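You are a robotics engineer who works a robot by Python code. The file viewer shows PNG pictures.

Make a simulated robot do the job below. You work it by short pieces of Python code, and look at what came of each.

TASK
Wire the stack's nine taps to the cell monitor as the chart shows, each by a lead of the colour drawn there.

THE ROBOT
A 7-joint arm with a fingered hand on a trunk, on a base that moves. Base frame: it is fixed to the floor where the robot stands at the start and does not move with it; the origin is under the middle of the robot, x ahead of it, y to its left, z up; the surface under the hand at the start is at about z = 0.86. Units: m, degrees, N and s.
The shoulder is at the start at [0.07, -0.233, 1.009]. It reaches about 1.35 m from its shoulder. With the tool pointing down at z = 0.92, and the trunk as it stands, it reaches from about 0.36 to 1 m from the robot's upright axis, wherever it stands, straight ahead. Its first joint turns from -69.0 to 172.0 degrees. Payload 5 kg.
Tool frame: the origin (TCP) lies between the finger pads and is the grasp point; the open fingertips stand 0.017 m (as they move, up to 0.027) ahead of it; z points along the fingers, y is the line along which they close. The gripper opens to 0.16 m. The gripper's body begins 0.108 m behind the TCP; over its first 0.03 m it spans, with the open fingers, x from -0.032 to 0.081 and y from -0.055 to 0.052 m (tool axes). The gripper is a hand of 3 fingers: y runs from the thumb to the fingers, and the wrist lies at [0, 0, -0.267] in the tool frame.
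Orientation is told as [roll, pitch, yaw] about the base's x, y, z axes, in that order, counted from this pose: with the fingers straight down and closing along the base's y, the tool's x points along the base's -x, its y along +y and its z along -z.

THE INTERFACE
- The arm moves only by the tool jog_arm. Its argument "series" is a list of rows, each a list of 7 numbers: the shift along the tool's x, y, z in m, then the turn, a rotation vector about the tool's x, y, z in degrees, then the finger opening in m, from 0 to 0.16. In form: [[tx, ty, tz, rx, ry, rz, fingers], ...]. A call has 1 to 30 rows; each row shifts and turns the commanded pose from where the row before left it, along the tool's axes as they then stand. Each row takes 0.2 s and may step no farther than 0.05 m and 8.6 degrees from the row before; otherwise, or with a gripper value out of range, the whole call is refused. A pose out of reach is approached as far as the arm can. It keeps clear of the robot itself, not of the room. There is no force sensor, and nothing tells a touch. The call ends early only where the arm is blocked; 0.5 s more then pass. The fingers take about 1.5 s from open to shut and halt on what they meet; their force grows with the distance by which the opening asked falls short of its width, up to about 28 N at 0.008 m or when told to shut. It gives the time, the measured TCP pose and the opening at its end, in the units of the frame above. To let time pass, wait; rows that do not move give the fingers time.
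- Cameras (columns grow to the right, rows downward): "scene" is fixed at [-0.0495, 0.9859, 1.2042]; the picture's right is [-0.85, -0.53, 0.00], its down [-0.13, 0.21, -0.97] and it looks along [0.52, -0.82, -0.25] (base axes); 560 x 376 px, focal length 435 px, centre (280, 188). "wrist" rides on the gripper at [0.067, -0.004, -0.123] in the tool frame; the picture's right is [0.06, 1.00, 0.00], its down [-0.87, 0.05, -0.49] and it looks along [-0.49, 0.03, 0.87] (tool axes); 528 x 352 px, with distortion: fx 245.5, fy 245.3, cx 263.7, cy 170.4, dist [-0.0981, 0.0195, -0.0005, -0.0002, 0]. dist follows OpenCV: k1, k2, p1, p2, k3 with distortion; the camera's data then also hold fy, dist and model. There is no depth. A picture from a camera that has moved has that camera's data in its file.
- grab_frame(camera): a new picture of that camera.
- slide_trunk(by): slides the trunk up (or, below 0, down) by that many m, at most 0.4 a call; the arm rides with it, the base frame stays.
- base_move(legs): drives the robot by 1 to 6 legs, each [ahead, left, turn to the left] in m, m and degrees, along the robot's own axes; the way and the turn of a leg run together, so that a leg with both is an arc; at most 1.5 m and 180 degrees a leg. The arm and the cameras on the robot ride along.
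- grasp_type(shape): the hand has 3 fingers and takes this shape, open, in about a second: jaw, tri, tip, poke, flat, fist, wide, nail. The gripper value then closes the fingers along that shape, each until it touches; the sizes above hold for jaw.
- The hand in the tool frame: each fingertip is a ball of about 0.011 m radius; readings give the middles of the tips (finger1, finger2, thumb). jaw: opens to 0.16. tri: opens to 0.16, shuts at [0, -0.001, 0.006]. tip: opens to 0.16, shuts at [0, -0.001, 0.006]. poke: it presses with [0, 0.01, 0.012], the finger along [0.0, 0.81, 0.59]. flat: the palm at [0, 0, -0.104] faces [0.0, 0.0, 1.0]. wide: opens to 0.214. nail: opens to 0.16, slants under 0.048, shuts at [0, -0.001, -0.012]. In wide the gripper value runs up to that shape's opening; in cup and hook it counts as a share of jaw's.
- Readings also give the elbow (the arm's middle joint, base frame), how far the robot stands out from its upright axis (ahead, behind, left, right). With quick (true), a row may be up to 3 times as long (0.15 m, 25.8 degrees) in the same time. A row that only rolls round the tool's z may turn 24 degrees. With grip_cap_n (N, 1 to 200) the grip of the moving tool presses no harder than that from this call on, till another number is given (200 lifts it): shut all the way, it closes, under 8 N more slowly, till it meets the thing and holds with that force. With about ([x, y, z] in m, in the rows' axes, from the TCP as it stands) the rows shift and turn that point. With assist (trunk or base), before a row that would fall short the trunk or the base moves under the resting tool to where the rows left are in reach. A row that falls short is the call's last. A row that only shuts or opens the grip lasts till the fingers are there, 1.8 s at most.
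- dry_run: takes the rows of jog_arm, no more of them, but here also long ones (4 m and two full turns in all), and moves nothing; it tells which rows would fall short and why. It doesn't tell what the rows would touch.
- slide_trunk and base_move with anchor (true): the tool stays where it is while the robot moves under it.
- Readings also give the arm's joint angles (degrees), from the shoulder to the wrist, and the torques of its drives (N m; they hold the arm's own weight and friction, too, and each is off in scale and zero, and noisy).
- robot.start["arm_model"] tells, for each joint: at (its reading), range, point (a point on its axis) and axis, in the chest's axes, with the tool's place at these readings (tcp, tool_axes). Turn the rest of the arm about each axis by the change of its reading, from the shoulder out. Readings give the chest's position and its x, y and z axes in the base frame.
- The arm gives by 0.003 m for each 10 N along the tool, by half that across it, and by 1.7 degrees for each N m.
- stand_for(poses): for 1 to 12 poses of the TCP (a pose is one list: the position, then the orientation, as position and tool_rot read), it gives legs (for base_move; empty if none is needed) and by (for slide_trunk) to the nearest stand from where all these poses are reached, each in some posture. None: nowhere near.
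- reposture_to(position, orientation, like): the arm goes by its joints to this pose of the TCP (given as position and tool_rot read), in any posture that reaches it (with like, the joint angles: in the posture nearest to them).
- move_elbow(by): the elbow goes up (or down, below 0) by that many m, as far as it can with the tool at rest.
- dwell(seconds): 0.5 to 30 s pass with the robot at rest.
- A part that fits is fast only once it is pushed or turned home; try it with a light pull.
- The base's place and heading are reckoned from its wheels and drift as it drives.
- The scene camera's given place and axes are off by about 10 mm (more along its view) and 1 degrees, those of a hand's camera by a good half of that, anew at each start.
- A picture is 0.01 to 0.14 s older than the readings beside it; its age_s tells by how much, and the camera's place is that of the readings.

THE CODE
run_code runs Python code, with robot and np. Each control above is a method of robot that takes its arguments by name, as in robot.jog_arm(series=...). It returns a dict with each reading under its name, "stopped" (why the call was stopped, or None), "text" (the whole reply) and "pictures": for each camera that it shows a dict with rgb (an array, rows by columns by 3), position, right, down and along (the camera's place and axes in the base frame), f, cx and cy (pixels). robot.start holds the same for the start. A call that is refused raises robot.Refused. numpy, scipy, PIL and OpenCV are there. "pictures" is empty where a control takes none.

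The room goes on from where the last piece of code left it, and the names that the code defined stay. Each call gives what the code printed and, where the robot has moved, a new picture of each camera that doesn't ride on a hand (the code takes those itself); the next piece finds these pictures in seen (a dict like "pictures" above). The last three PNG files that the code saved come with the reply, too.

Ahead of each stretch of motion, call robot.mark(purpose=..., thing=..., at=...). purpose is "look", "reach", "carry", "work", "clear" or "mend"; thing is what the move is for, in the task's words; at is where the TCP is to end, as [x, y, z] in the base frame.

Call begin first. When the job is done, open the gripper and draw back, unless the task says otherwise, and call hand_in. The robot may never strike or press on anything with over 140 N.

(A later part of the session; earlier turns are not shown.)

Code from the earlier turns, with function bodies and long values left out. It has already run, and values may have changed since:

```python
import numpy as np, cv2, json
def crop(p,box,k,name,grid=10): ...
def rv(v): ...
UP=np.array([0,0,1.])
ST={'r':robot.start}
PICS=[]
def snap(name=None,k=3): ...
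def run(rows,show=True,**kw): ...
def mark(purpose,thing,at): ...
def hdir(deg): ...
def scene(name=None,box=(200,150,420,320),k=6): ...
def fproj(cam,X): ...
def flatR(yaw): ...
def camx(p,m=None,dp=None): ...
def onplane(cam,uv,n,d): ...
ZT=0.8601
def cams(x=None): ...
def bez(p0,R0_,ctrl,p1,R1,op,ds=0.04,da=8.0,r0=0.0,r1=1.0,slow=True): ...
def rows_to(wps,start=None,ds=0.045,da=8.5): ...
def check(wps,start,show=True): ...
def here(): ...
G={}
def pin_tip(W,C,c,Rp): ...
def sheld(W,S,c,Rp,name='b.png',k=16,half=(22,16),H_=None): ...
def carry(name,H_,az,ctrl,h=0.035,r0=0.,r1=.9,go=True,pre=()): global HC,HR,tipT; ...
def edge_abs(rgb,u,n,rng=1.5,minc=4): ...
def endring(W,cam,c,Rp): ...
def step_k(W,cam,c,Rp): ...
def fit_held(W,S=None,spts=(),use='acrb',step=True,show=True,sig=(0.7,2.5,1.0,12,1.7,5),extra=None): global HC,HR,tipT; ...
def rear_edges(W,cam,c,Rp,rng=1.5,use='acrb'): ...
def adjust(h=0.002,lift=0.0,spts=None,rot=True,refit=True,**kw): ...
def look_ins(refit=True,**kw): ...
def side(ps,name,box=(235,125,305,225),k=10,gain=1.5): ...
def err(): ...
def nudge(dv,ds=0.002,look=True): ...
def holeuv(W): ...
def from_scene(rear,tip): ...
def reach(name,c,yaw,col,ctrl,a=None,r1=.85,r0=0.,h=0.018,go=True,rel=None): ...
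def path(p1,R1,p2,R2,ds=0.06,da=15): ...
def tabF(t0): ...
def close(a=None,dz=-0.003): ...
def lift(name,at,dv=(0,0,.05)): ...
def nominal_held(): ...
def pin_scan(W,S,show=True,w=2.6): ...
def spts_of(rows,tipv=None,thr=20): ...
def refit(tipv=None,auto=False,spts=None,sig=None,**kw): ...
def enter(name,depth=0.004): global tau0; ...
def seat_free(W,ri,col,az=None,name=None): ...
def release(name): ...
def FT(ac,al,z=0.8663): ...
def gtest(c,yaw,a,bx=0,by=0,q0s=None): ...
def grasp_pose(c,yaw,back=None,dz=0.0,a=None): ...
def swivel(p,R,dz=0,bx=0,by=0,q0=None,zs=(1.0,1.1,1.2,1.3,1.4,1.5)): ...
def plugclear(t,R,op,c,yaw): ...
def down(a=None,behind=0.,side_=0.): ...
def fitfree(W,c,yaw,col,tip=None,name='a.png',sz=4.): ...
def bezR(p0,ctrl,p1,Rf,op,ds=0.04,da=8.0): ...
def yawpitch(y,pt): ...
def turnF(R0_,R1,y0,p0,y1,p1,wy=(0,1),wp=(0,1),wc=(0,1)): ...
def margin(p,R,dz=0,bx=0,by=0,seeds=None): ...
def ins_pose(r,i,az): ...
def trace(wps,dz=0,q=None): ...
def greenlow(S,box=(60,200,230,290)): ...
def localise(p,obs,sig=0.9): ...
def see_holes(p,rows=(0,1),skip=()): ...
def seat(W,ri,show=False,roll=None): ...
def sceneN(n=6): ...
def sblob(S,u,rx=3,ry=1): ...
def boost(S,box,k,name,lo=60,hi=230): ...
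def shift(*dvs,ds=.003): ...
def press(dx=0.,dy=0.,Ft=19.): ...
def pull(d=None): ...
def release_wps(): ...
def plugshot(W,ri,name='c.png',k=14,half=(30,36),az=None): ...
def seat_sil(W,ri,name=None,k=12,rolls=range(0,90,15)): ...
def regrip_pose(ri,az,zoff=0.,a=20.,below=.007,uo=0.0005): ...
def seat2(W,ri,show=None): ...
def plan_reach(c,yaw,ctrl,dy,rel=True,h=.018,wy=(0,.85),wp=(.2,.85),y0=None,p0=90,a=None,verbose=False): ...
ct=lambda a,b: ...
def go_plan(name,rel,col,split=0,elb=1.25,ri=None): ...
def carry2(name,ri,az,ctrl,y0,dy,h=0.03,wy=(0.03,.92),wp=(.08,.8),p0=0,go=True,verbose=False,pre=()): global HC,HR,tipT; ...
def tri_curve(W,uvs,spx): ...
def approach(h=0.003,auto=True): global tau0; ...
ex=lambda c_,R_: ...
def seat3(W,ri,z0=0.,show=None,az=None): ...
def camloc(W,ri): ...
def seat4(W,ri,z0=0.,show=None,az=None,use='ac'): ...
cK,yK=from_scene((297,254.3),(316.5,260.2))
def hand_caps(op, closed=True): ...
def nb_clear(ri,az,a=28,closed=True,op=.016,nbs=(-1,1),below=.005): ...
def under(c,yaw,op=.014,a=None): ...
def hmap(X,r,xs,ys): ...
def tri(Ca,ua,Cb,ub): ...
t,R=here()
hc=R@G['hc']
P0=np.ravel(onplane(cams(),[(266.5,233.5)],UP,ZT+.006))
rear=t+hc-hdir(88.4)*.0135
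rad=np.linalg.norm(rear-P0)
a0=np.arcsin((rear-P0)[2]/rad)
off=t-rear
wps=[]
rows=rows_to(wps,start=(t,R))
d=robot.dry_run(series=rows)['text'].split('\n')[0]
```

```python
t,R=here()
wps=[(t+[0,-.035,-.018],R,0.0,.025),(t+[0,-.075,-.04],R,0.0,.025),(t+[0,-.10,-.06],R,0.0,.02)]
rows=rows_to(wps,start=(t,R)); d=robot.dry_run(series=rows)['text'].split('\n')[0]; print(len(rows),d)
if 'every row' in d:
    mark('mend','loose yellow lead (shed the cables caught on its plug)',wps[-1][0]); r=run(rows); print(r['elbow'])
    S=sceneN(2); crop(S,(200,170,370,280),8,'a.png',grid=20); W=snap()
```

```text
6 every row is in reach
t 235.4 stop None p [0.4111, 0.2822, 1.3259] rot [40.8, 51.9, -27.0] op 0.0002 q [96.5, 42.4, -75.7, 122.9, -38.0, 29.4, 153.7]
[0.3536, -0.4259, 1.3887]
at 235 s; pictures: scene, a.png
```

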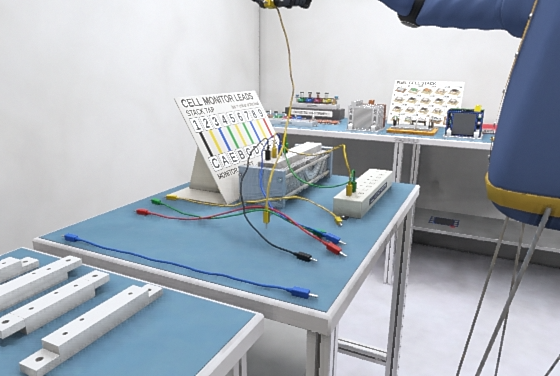

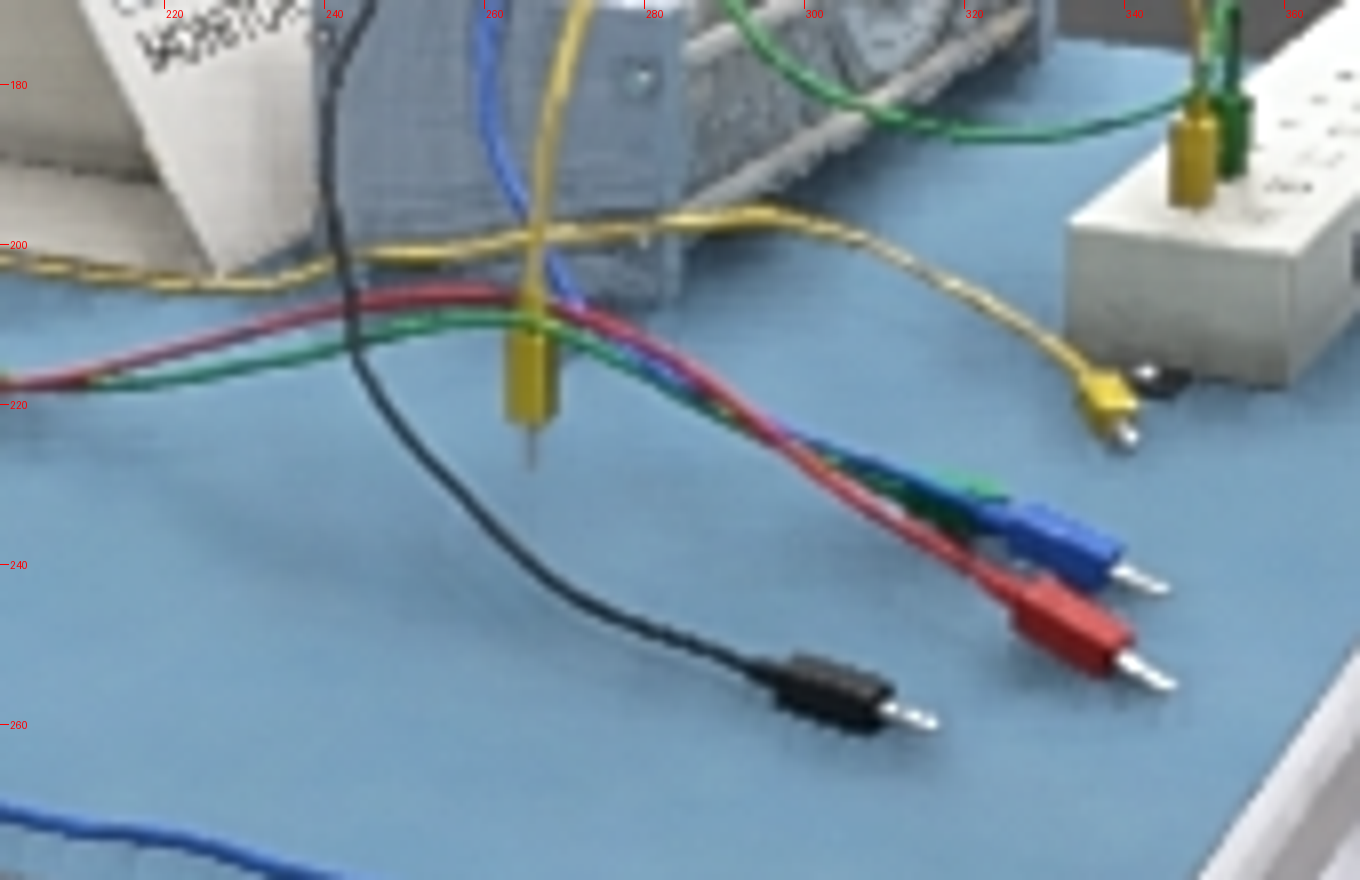

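```python
S=sceneN(8); side([S],'a.png',box=(240,190,300,235),k=22,gain=1.1); W=snap('b.png',2); print(ST['r']['fingertips'])
side([PICS[-3],W],'c.png',box=(235,140,300,215),k=10,gain=1.8)
```

```text
[[0.0145, 0.0009, 0.0032], [-0.0147, 0.0137, 0.0057], [-0.0002, -0.0117, 0.004]]
at 235 s; pictures: a.png, b.png, c.png
```

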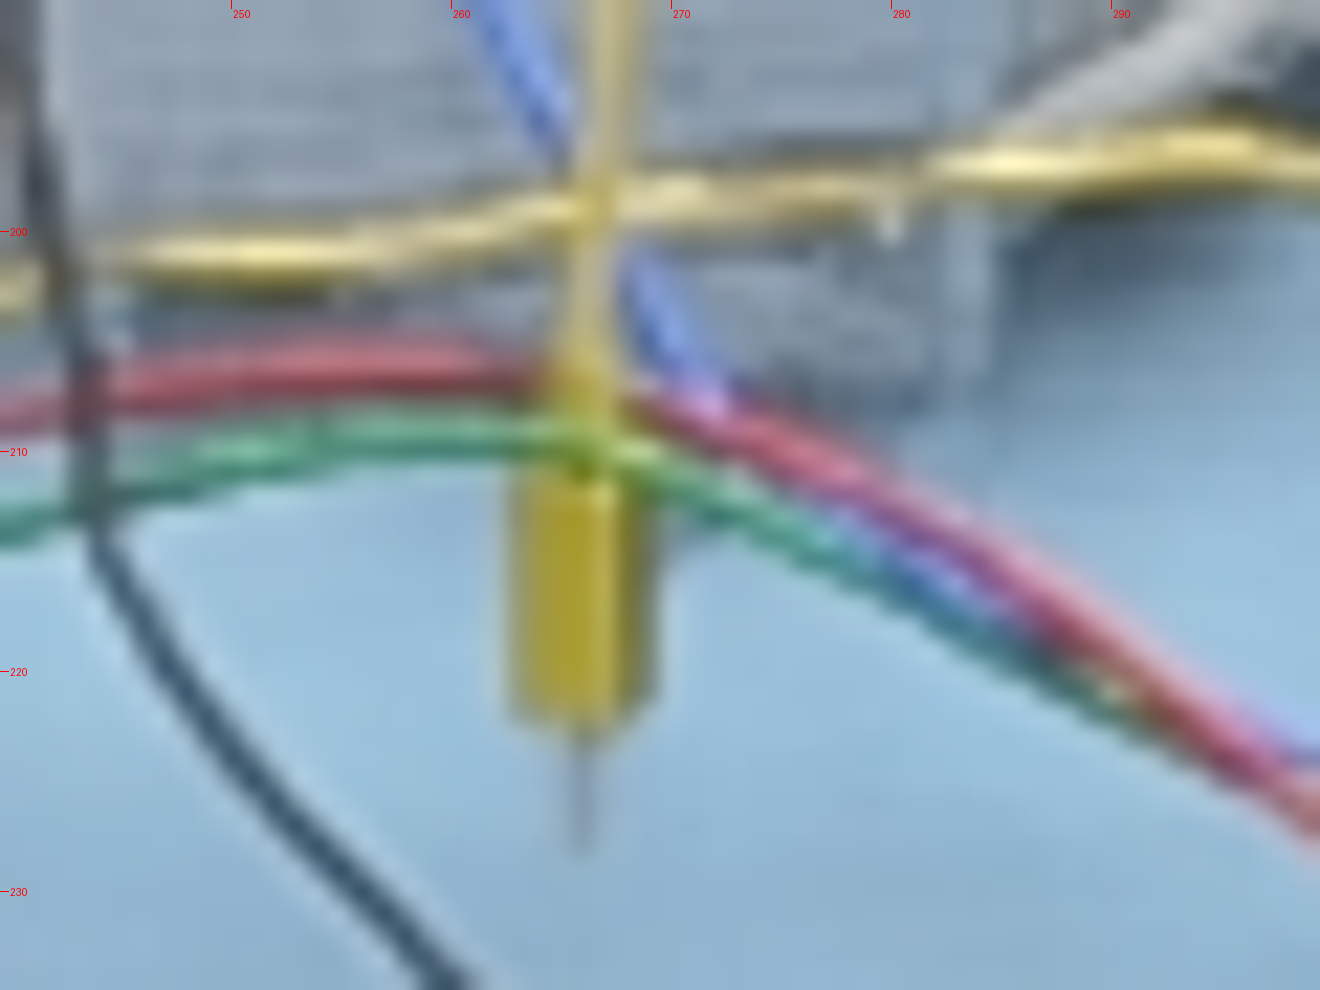

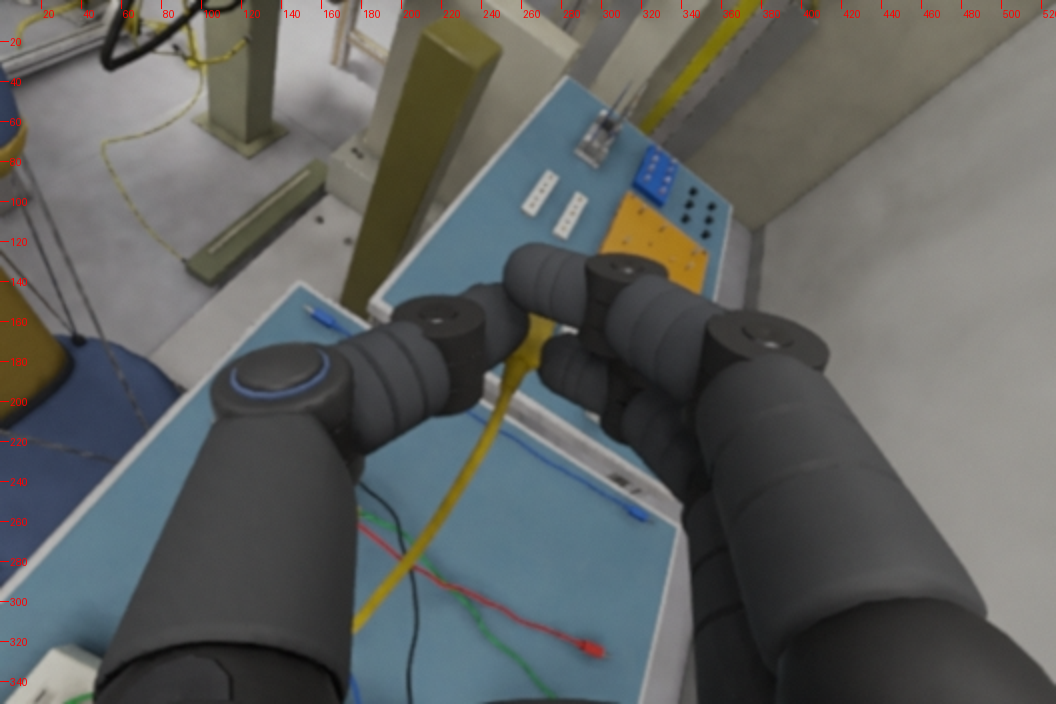

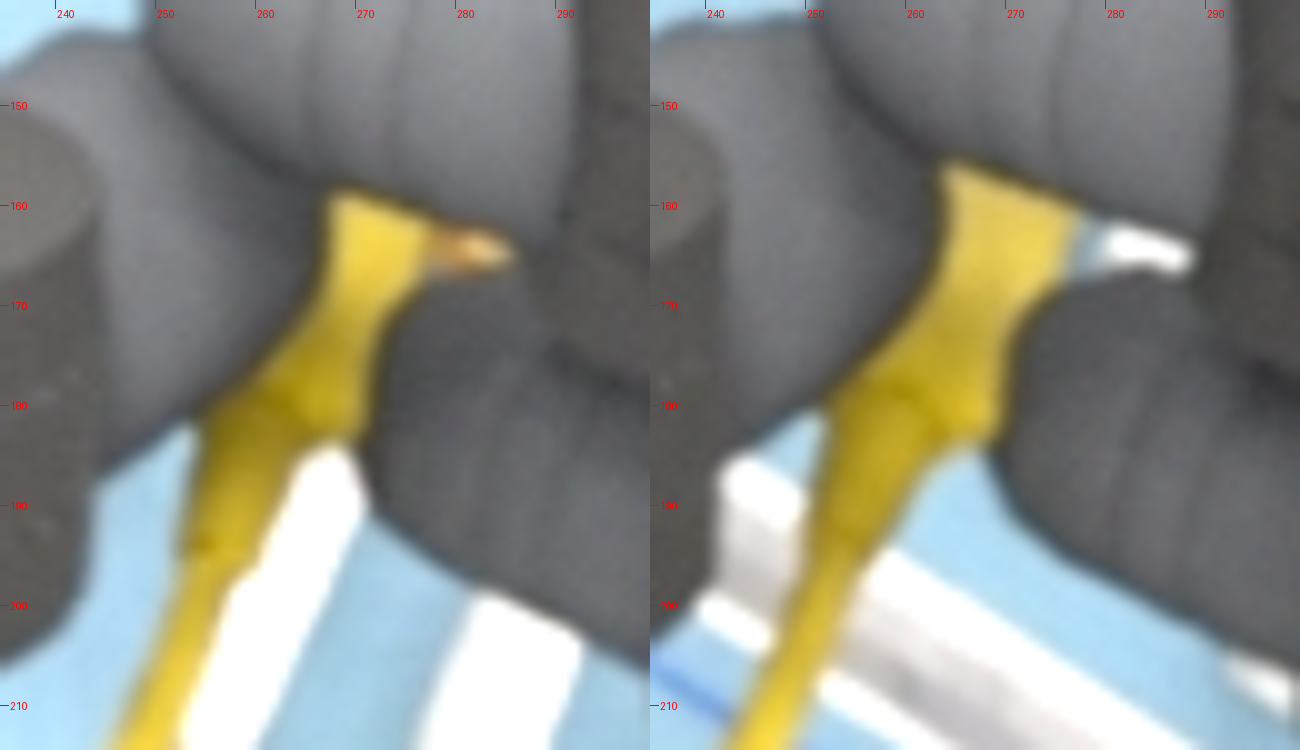

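```python
t,R=here(); print(np.ravel(onplane(cams(),[(265.8,228.3)],UP,ZT)))
wps=bez(t,R,[t+[0,-.12,-.02]],t+[0,-.24,-.15],R,0.0,ds=.04)
check(wps,(t,R)); trace(wps); rows=rows_to(wps,start=(t,R)); d=robot.dry_run(series=rows)['text'].split('\n')[0]; print(len(rows),d)
```

```text
[0.4454 0.2541 0.8606]
{'stack': (0.208, 'f2'), 'mon': (0.252, 'th'), 'chart': (0.281, 'f2P'), 'table': (0.304, 'thP')} ik 0.0 [ 80.  66. -73. 124. -47.  42. 126.]
[0.41 0.26 1.32] [ 95.  44. -75. 123. -39.  31. 152.] el [ 0.34 -0.44  1.38] 0.0
[0.41 0.23 1.31] [ 94.  48. -74. 124. -40.  33. 150.] el [ 0.32 -0.47  1.36] 0.0
[0.41 0.2  1.3 ] [ 92.  51. -74. 125. -41.  35. 147.] el [ 0.3  -0.49  1.35] 0.0
[0.41 0.16 1.28] [ 91.  55. -74. 125. -41.  36. 144.] el [ 0.27 -0.52  1.34] 0.0
[0.41 0.13 1.26] [ 89.  58. -74. 126. -42.  38. 141.] el [ 0.25 -0.53  1.33] 0.0
[0.41 0.11 1.24] [ 87.  61. -75. 126. -43.  39. 137.] el [ 0.22 -0.55  1.32] 0.0
[0.41 0.08 1.21] [ 86.  63. -76. 125. -44.  41. 133.] el [ 0.2  -0.56  1.32] 0.0
[0.41 0.05 1.19] [ 84.  66. -77. 125. -44.  42. 128.] el [ 0.18 -0.58  1.31] 0.0
[0.41 0.04 1.17] [ 83.  67. -77. 124. -45.  42. 126.] el [ 0.17 -0.58  1.3 ] 0.0
9 every row is in reach
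at 235 s; pictures: scene
```

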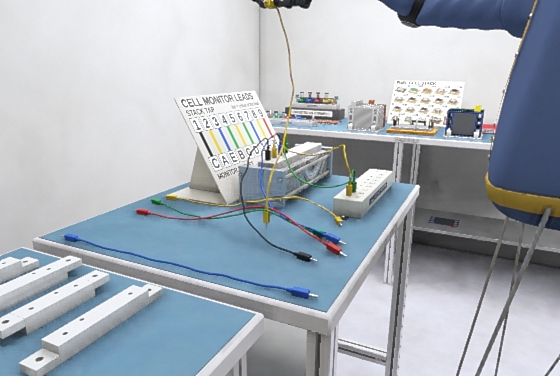

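```python
wps=bez(t,R,[t+[0,-.12,-.02]],t+[0,-.23,-.115],R,0.0,ds=.04); rows=rows_to(wps,start=(t,R))
mark('mend','loose yellow lead (shed the cables caught on its plug)',wps[-1][0]); r=run(rows); print(r['elbow'])
S=sceneN(4); crop(S,(200,150,370,280),7,'a.png',grid=20); W=snap('b.png',2)
```

```text
t 237.5 stop None p [0.4122, 0.0511, 1.208] rot [40.9, 51.9, -27.1] op 0.0006 q [89.9, 66.5, -81.2, 125.2, -41.7, 43.2, 131.3]
[0.1744, -0.574, 1.3344]
at 238 s; pictures: scene, a.png, b.png
```

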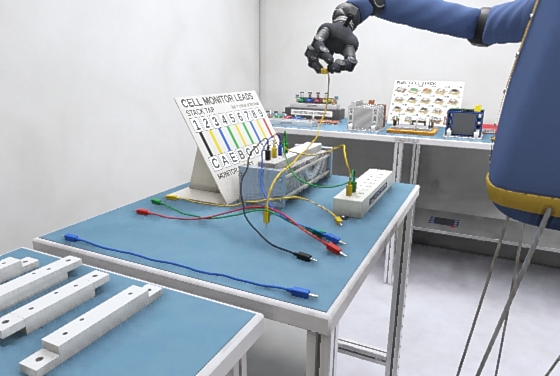

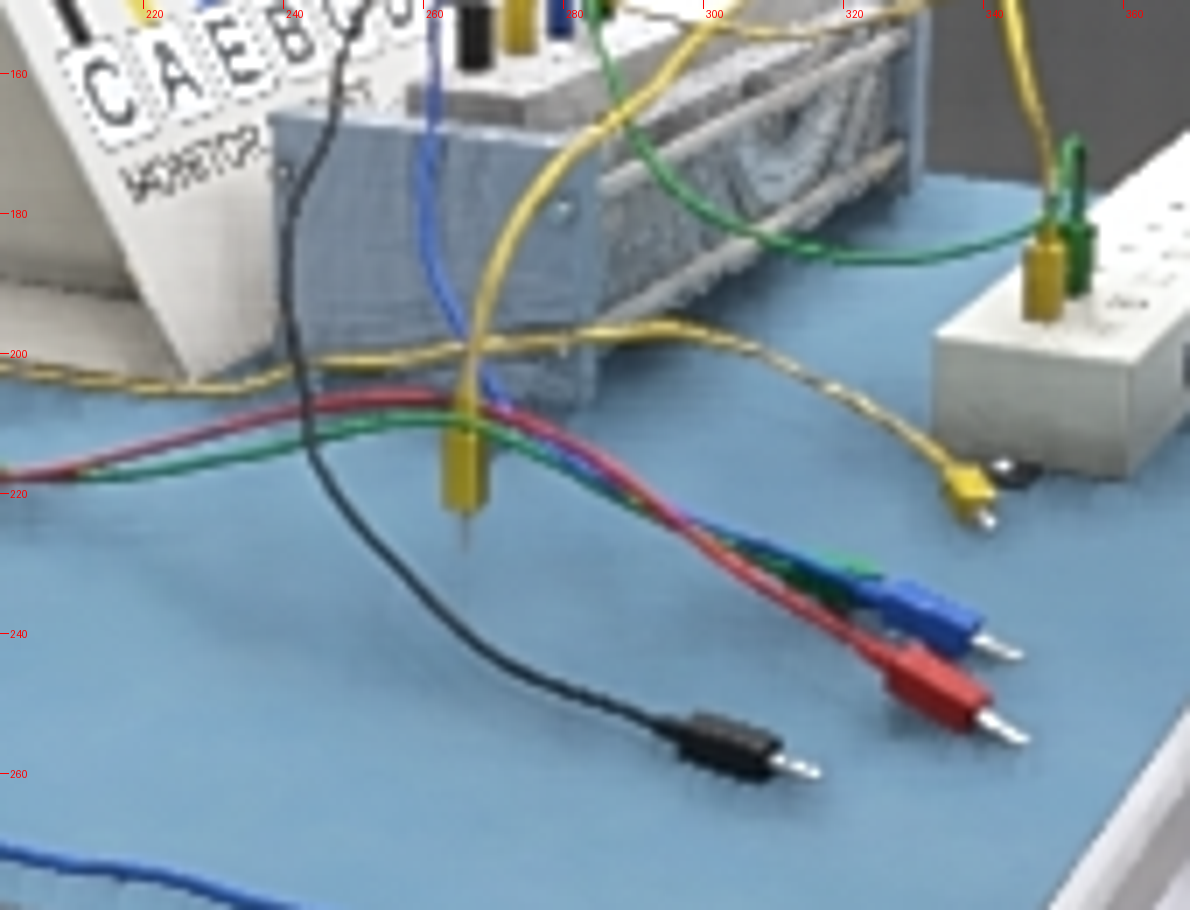

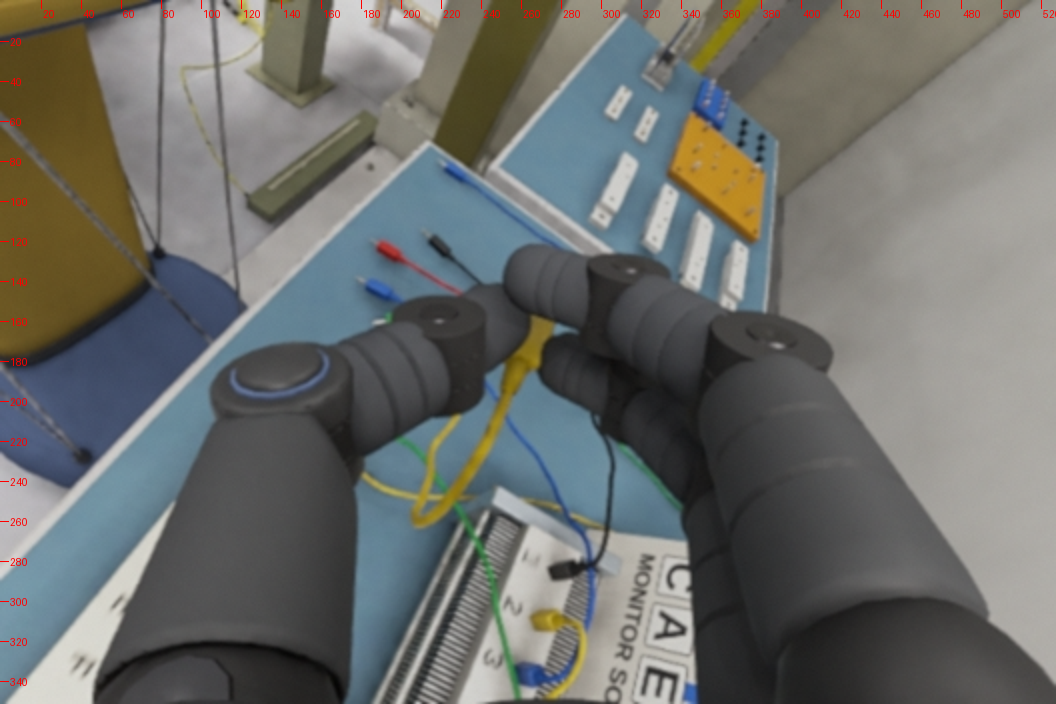

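```python
t,R=here()
wps=[(t+[0,-.09,-.045],R,0.0,.035),(t+[0,-.15,-.065],R,0.0,.02)]; check(wps,(t,R)); rows=rows_to(wps,start=(t,R)); d=robot.dry_run(series=rows)['text'].split('\n')[0]; print(len(rows),d)
if 'every row' in d:
    mark('mend','loose yellow lead (shed the cables caught on its plug)',wps[-1][0]); r=run(rows); print(r['elbow'])
    S=sceneN(4); crop(S,(200,150,370,280),7,'a.png',grid=20); W=snap('b.png',2)
```

```text
{'stack': (0.184, 'f2'), 'mon': (0.219, 'th'), 'chart': (0.281, 'f2P'), 'table': (0.271, 'thP')} ik 0.0 [ 86.  76. -83. 118. -53.  53. 109.]
7 every row is in reach
t 239.9 stop None p [0.4129, -0.0977, 1.1441] rot [40.8, 52.0, -26.9] op 0.0009 q [88.3, 76.6, -85.7, 118.3, -52.3, 53.0, 109.9]
[0.0828, -0.6064, 1.3284]
at 240 s; pictures: scene, a.png, b.png
```

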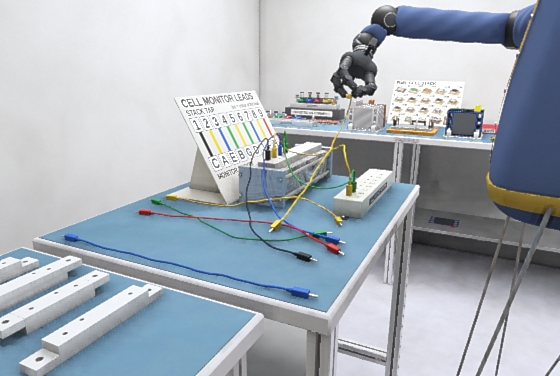

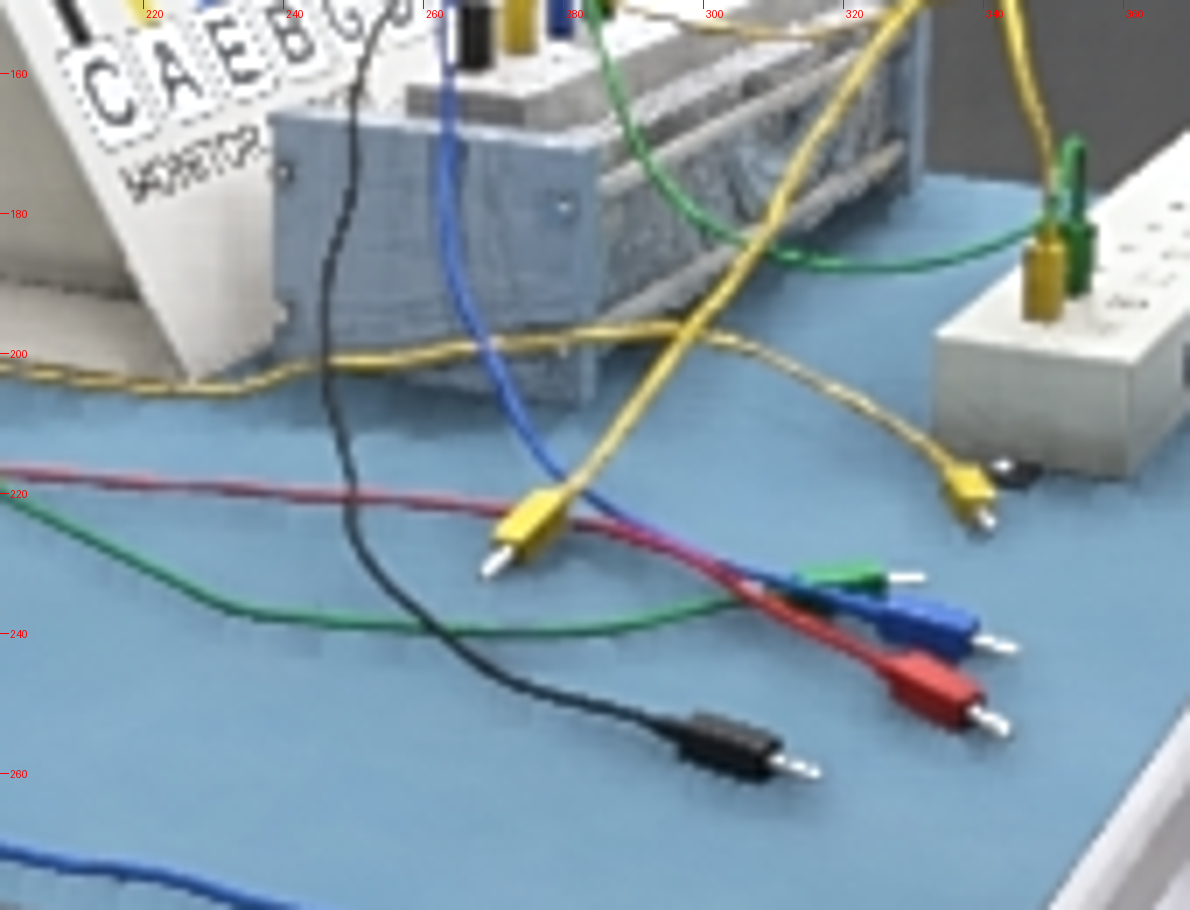

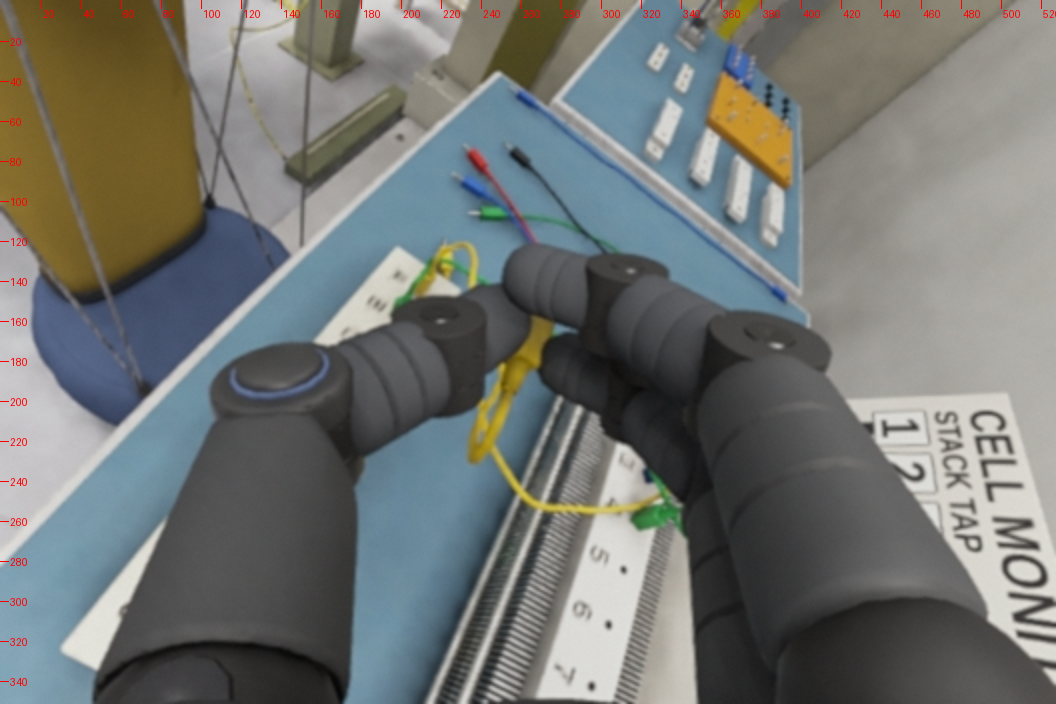

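```python
t,R=here()
p1=np.array([.425,.27,1.43]); p2=np.array([.77,.483,1.405])
w1=bez(t,R,[t+[0,.09,.16],p1+[0,-.15,-.07]],p1,R,0.0,ds=.048,slow=False)
w2=bez(p1,R,[p1+[0.01,.09,.045],p2+[-.12,-.02,.05]],p2,R,0.0,ds=.03)
wps=w1+w2; check(wps,(t,R)); rows=rows_to(wps,start=(t,R),ds=.0499); print(len(w1),len(rows),robot.dry_run(series=rows[:30])['text'].split('\n')[0])
tip=np.array([.437,.262,ZT]); print([round(float(np.linalg.norm(w[0]-tip)),3) for w in w1])
```

```text
{'stack': (0.203, 'f2'), 'mon': (0.241, 'th'), 'chart': (0.288, 'f2P'), 'table': (0.293, 'thP')} ik 0.0 [105.   0. -85.  44. -57.  56. 119.]
10 26 every row is in reach
[0.468, 0.476, 0.484, 0.492, 0.501, 0.511, 0.522, 0.535, 0.551, 0.57]
at 240 s; pictures: scene
```

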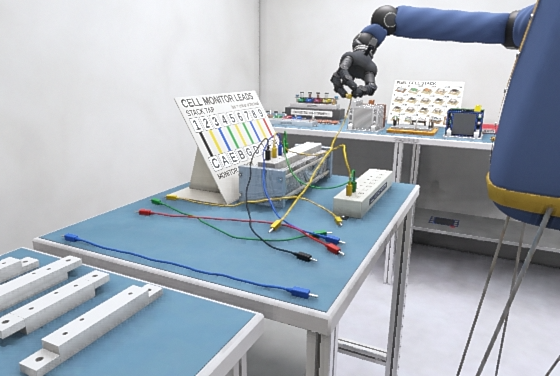

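```python
w1=bez(t,R,[t+[0,.10,.15],p1+[0,-.15,-.08]],p1,R,0.0,ds=.048)
mark('carry','loose yellow lead (to the free strip of table)',[.255,.41,.875]); r=run(rows_to(w1,start=(t,R),ds=.0499)); print(r['elbow'])
S=sceneN(1); crop(S,(200,150,370,280),7,'a.png',grid=20); W=snap()
```

```text
t 243.1 stop None p [0.4256, 0.2744, 1.4261] rot [40.8, 52.0, -27.1] op 0.0 q [102.4, 41.0, -71.5, 117.3, -40.6, 36.4, 158.2]
[0.35, -0.4159, 1.4367]
at 244 s; pictures: scene, a.png
```

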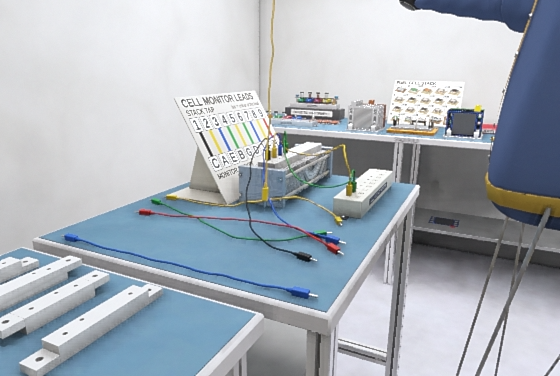

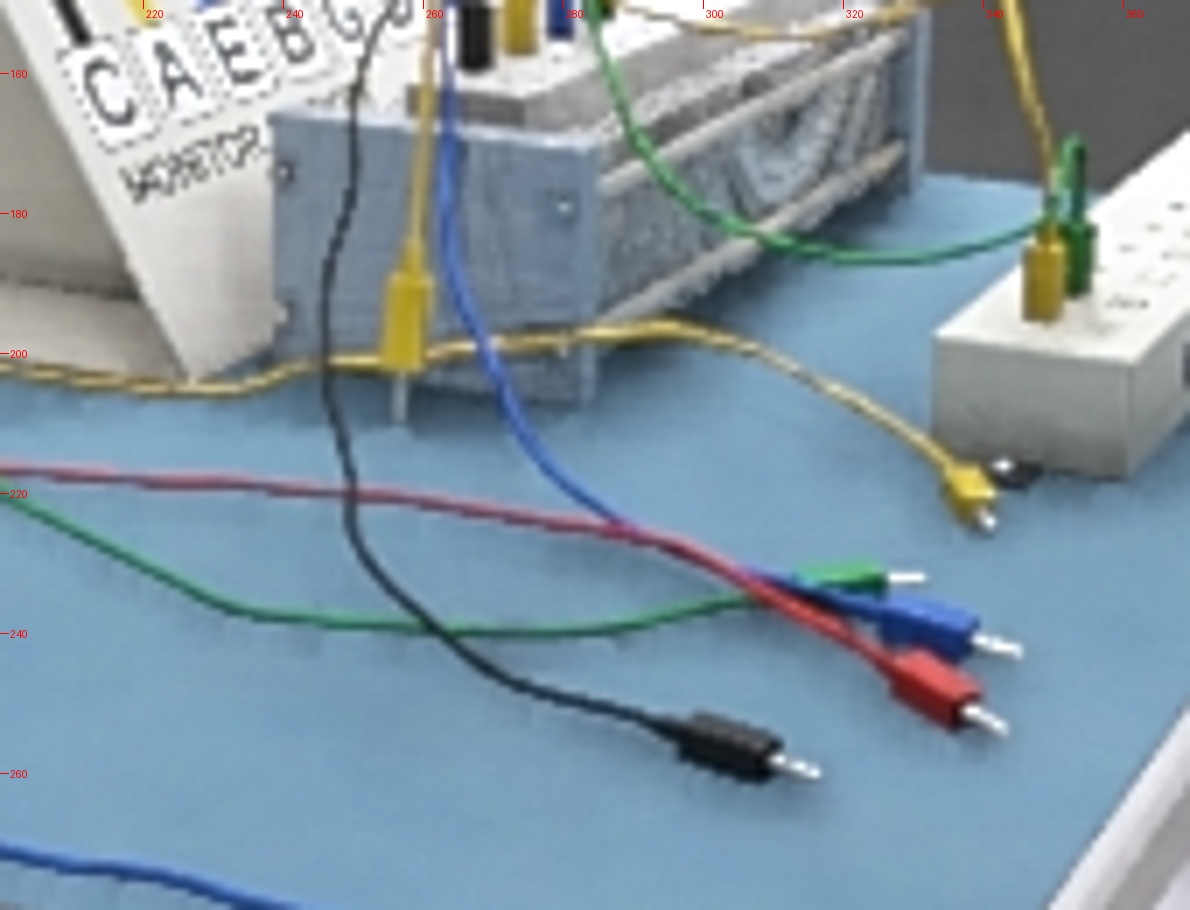

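```python
t,R=here(); p2=np.array([.765,.483,1.39])
w2=bez(t,R,[t+[0.01,.10,.025],p2+[-.12,-.02,.05]],p2,R,0.0,ds=.03)
rows=rows_to(w2,start=(t,R),ds=.0499); r=run(rows); print(r['elbow'])
L=[scene() for _ in range(4)]; side(L,'a.png',box=(50,170,140,250),k=4,gain=1.0); W=snap()
```

```text
t 250.9 stop None p [0.7651, 0.4835, 1.3919] rot [40.8, 52.0, -27.1] op 0.0 q [106.9, 5.1, -92.0, 54.1, -40.5, 57.0, 133.6]
[0.4598, -0.0868, 1.495]
at 253 s; pictures: scene, a.png
```

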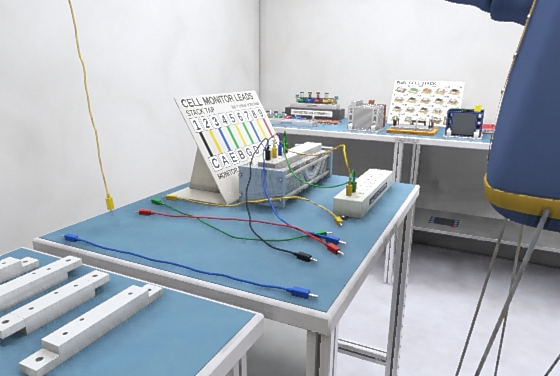

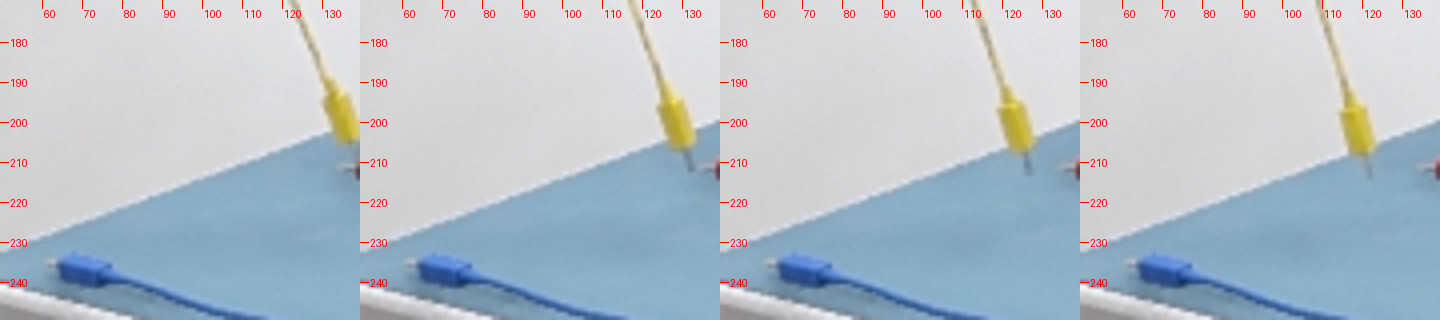

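```python
def ytrack(n=24,box=(60,180,170,225)):
    out=[]
    for i in range(n):
        r=robot.grab_frame(camera='scene'); a=r['pictures']['scene']['rgb'].astype(float)[box[1]:box[3],box[0]:box[2]]
        m=((a[...,0]-a[...,2])>70)&((a[...,1]-a[...,2])>60); m[:,150-box[0]:]&=False
        ys,xs=np.nonzero(m[12:]); out.append((r.get('time'),xs.mean()+box[0] if len(xs) else np.nan,ys.max()+12+box[1] if len(xs) else np.nan))
    return np.array(out,float)
print(ytrack().round(1).T)
t,R=here(); print(fproj(cams(),[.777,.44,ZT+.03]))
cL=np.array([.257,.41,ZT+.0057]); yL=184.
Rg=flatR(yL)@G['hR'].T; pg=cL-Rg@G['hc']; print(pg,grasp_pose(cL,yL,dz=.0)[0])
```

```text
[[  nan   nan   nan   nan   nan   nan   nan   nan   nan   nan   nan   nan   nan   nan   nan   nan   nan   nan   nan   nan   nan   nan   nan   nan]
 [ 95.2  94.7  94.2  94.1  94.1  94.1  94.2  94.1  94.1  94.1  94.1  94.1  94.1  94.1  94.1  94.1  94.1  94.1  94.1  94.2  94.1  94.1  94.1  94.1]
 [209.  209.  209.  209.  209.  209.  209.  209.  209.  209.  209.  209.  209.  209.  209.  209.  209.  209.  209.  209.  209.  209.  209.  209. ]]
[[ 95.1004 210.9843]]
[0.2679 0.4055 0.8803] [0.267  0.4066 0.8782]
at 256 s; pictures: none, as the robot has not moved
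```

```python
t,R=here(); pL,RL=grasp_pose(cL,yL,dz=.003)
wps=bezR(t,[t+[-.06,-.01,-.10],t+[-.33,-.06,-.10],pL+[0.01,0,.20]],pL+[0,0,.012],turnF(R,RL,105.4,0,yL,0,wy=(.1,.8),wp=(0,1),wc=(0,.9)),0.0,ds=.045)+[(pL,RL,0.0,.006)]
tip=np.array([.78,.44,ZT]); print([round(float(np.linalg.norm(w[0]-tip)),3) for w in wps])
check(wps,(t,R)); rows=rows_to(wps,start=(t,R),ds=.0499,da=8.59); d=robot.dry_run(series=rows[:30])['text'].split('\n')[0]; print(len(rows),d); trace(wps[::3])
```

```text
[0.516, 0.492, 0.478, 0.47, 0.467, 0.466, 0.468, 0.472, 0.477, 0.483, 0.489, 0.495, 0.501, 0.506, 0.511, 0.514, 0.515, 0.515, 0.514]
{'stack': (0.23, 'fa'), 'mon': (0.268, 'thP'), 'chart': (0.194, 'j6'), 'table': (0.01, 'thP')} ik 0.0 [  92.  -10. -122.   84.  -56.   67.   66.]
21 every row is in reach
[0.75 0.48 1.37] [105.   7. -89.  58. -42.  53. 132.] el [ 0.47 -0.11  1.47] 0.0
[0.64 0.46 1.31] [100.  13. -87.  74. -44.  53. 127.] el [ 0.47 -0.16  1.43] 0.0
[0.52 0.44 1.25] [100.  12. -93.  81. -46.  63. 116.] el [ 0.47 -0.16  1.43] 0.0
[0.42 0.42 1.18] [ 102.    8. -102.   87.  -46.   71.  101.] el [ 0.47 -0.12  1.44] 0.0
[0.33 0.41 1.08] [ 105.   -3. -116.   89.  -45.   77.   84.] el [ 0.47 -0.02  1.46] 0.0
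[0.28 0.41 0.96] [ 100.   -9. -123.   89.  -43.   72.   77.] el [0.47 0.04 1.4 ] 0.0
[0.27 0.41 0.88] [  95.  -11. -127.   86.  -44.   69.   73.] el [0.47 0.06 1.35] 0.0
at 256 s; pictures: scene
```

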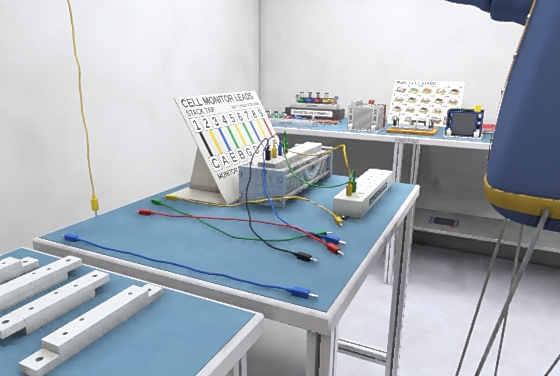

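```python
def pclear(X,r,c,yaw):
    L=(X-np.r_[c[:2],ZT+.0057])@flatR(yaw); d=np.linalg.norm(np.maximum(np.abs(L)-[.0135,.0057,.0057],0),axis=1)
    dp=np.hypot(np.maximum(np.abs(L[:,0]-.003)-.0265,0),np.hypot(L[:,1],L[:,2]))-.003
    return round(float((np.minimum(d,dp)-r).min())*1e3,1)
cB2n,yB2n=from_scene((293.5,291.2),(317.5,295.2)); print(cB2n,yB2n)
cL=np.array([.262,.422,ZT+.0057]); yL=179.
X,r_=under(cL,yL,.012); print('K',pclear(X,r_,cK,yK),'B2',pclear(X,r_,cB2n,yB2n)); X,r_=under(cK,yK); print('K grasp vs Y',pclear(X,r_,cL,yL))
t,R=here(); pL,RL=grasp_pose(cL,yL,dz=.003)
wps=bezR(t,[t+[-.06,-.01,-.09],t+[-.33,-.06,-.085],pL+[0.01,0,.20]],pL+[0,0,.012],turnF(R,RL,105.4,0,yL,0,wy=(.1,.8),wp=(0,1),wc=(0,.9)),0.0,ds=.045)+[(pL,RL,0.0,.006)]
rows=rows_to(wps,start=(t,R),ds=.0499,da=8.59); d=robot.dry_run(series=rows[:30])['text'].split('\n')[0]; print(len(rows),d)
if 'every row' in d:
    mark('carry','loose yellow lead (to the free strip of table)',pL); r=run(rows); print(r['elbow'])
    S=sceneN(3); crop(S,(60,190,380,320),4,'a.png',grid=20); W=snap('b.png',2)
```

```text
len 0.0383
[0.2372 0.4652 0.8663] -165.4977240017759
K 9.5 B2 15.3
K grasp vs Y 41.1
21 every row is in reach
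t 261.5 stop None p [0.272, 0.4142, 0.8858] rot [40.3, 52.2, 46.5] op 0.0 q [96.4, -9.4, -129.0, 88.1, -30.0, 67.9, 86.1]
[0.4691, 0.0458, 1.3647]
at 262 s; pictures: scene, a.png, b.png
```

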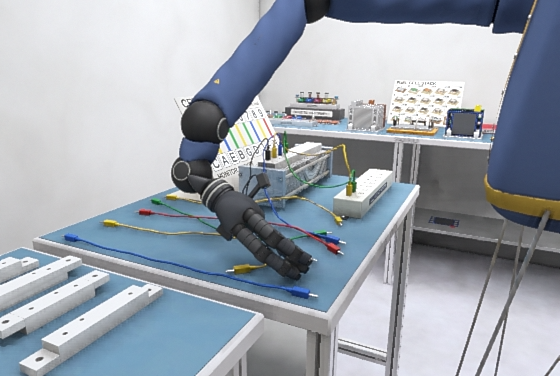

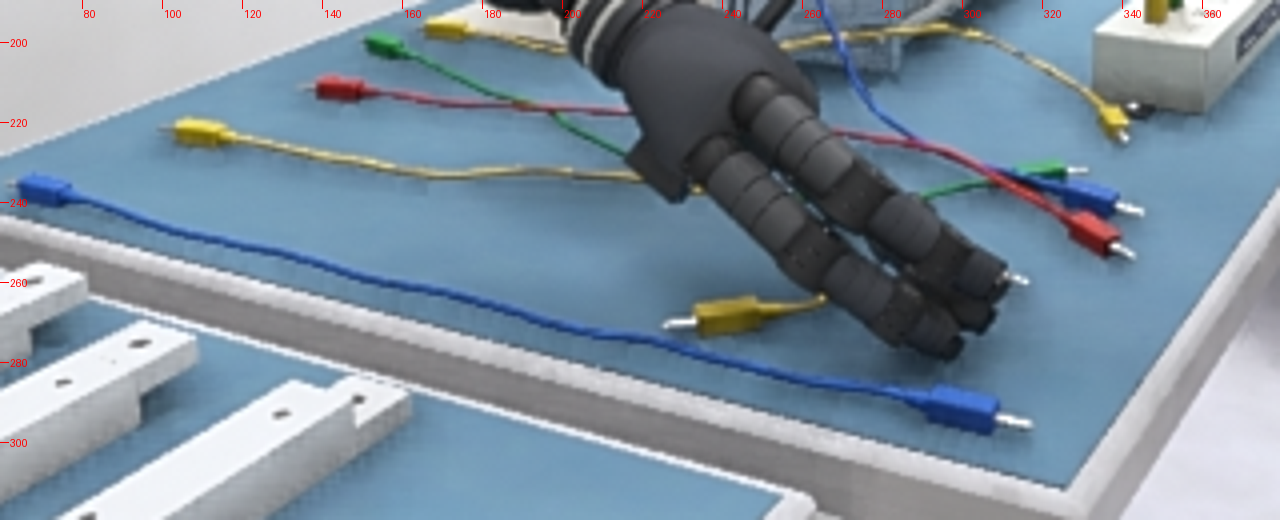

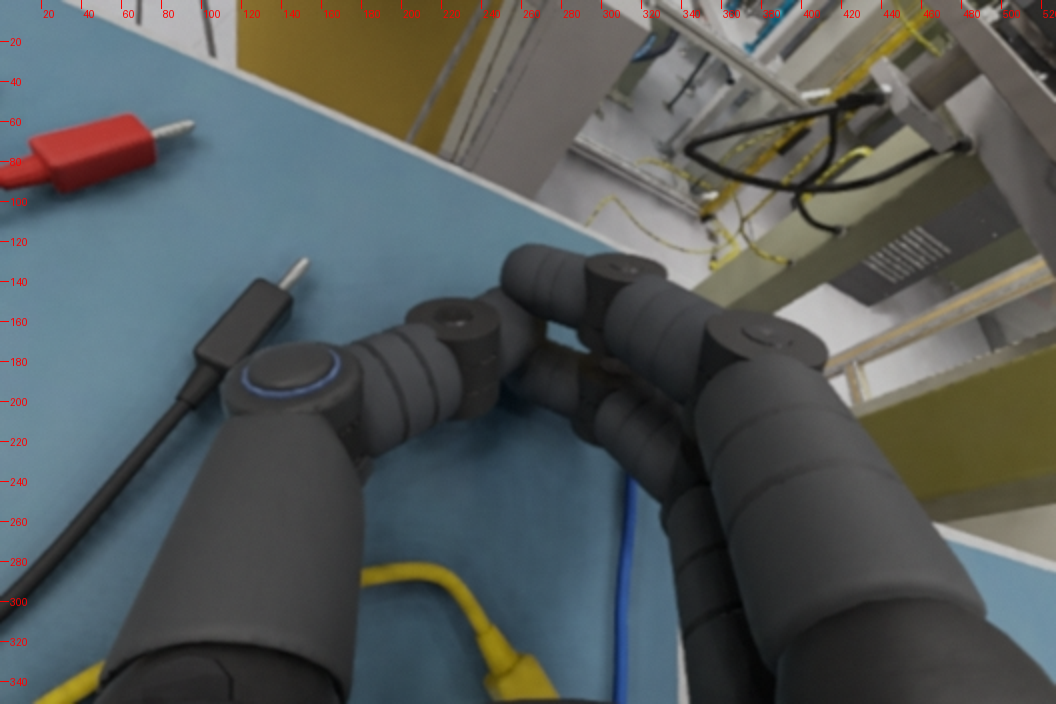

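```python
W=PICS[-1]; C=camx(W); a_,b_=onplane(C,[(104,181),(153,129.5)],UP,ZT+.0057); d=b_-a_; yK=np.degrees(np.arctan2(d[1],d[0])); cK=b_-hdir(yK)*.0295; print(cK,yK)
W=reach('black lead, free plug',cK,yK,'K',lambda a,b:[a+[0,0,.04],b+[0,0.01,.03]])
S=sceneN(3); crop(S,(130,190,380,300),5,'c.png',grid=20); crop(W,(0,0,528,352),2,'b.png',grid=20)
```

```text
[0.3015 0.3446 0.8663] 171.57277186720157
{'stack': (0.14, 'j6'), 'mon': (0.174, 'thP'), 'chart': (0.128, 'j6'), 'table': (0.006, 'thP')} ik 0.0 [  91.    3. -122.   91.  -47.   62.   76.]
0 4 every row is in reach
t 262.8 stop None p [0.3191, 0.3346, 0.8975] rot [40.5, 51.8, 38.9] op 0.0135 q [98.0, 1.5, -129.7, 93.5, -29.6, 65.7, 86.4]
plug [0.3007 0.3449 0.8663] 173.9 50 rms 0.43 tip [269.2961 137.7459]
at 263 s; pictures: scene, a.png, c.png, b.png
```

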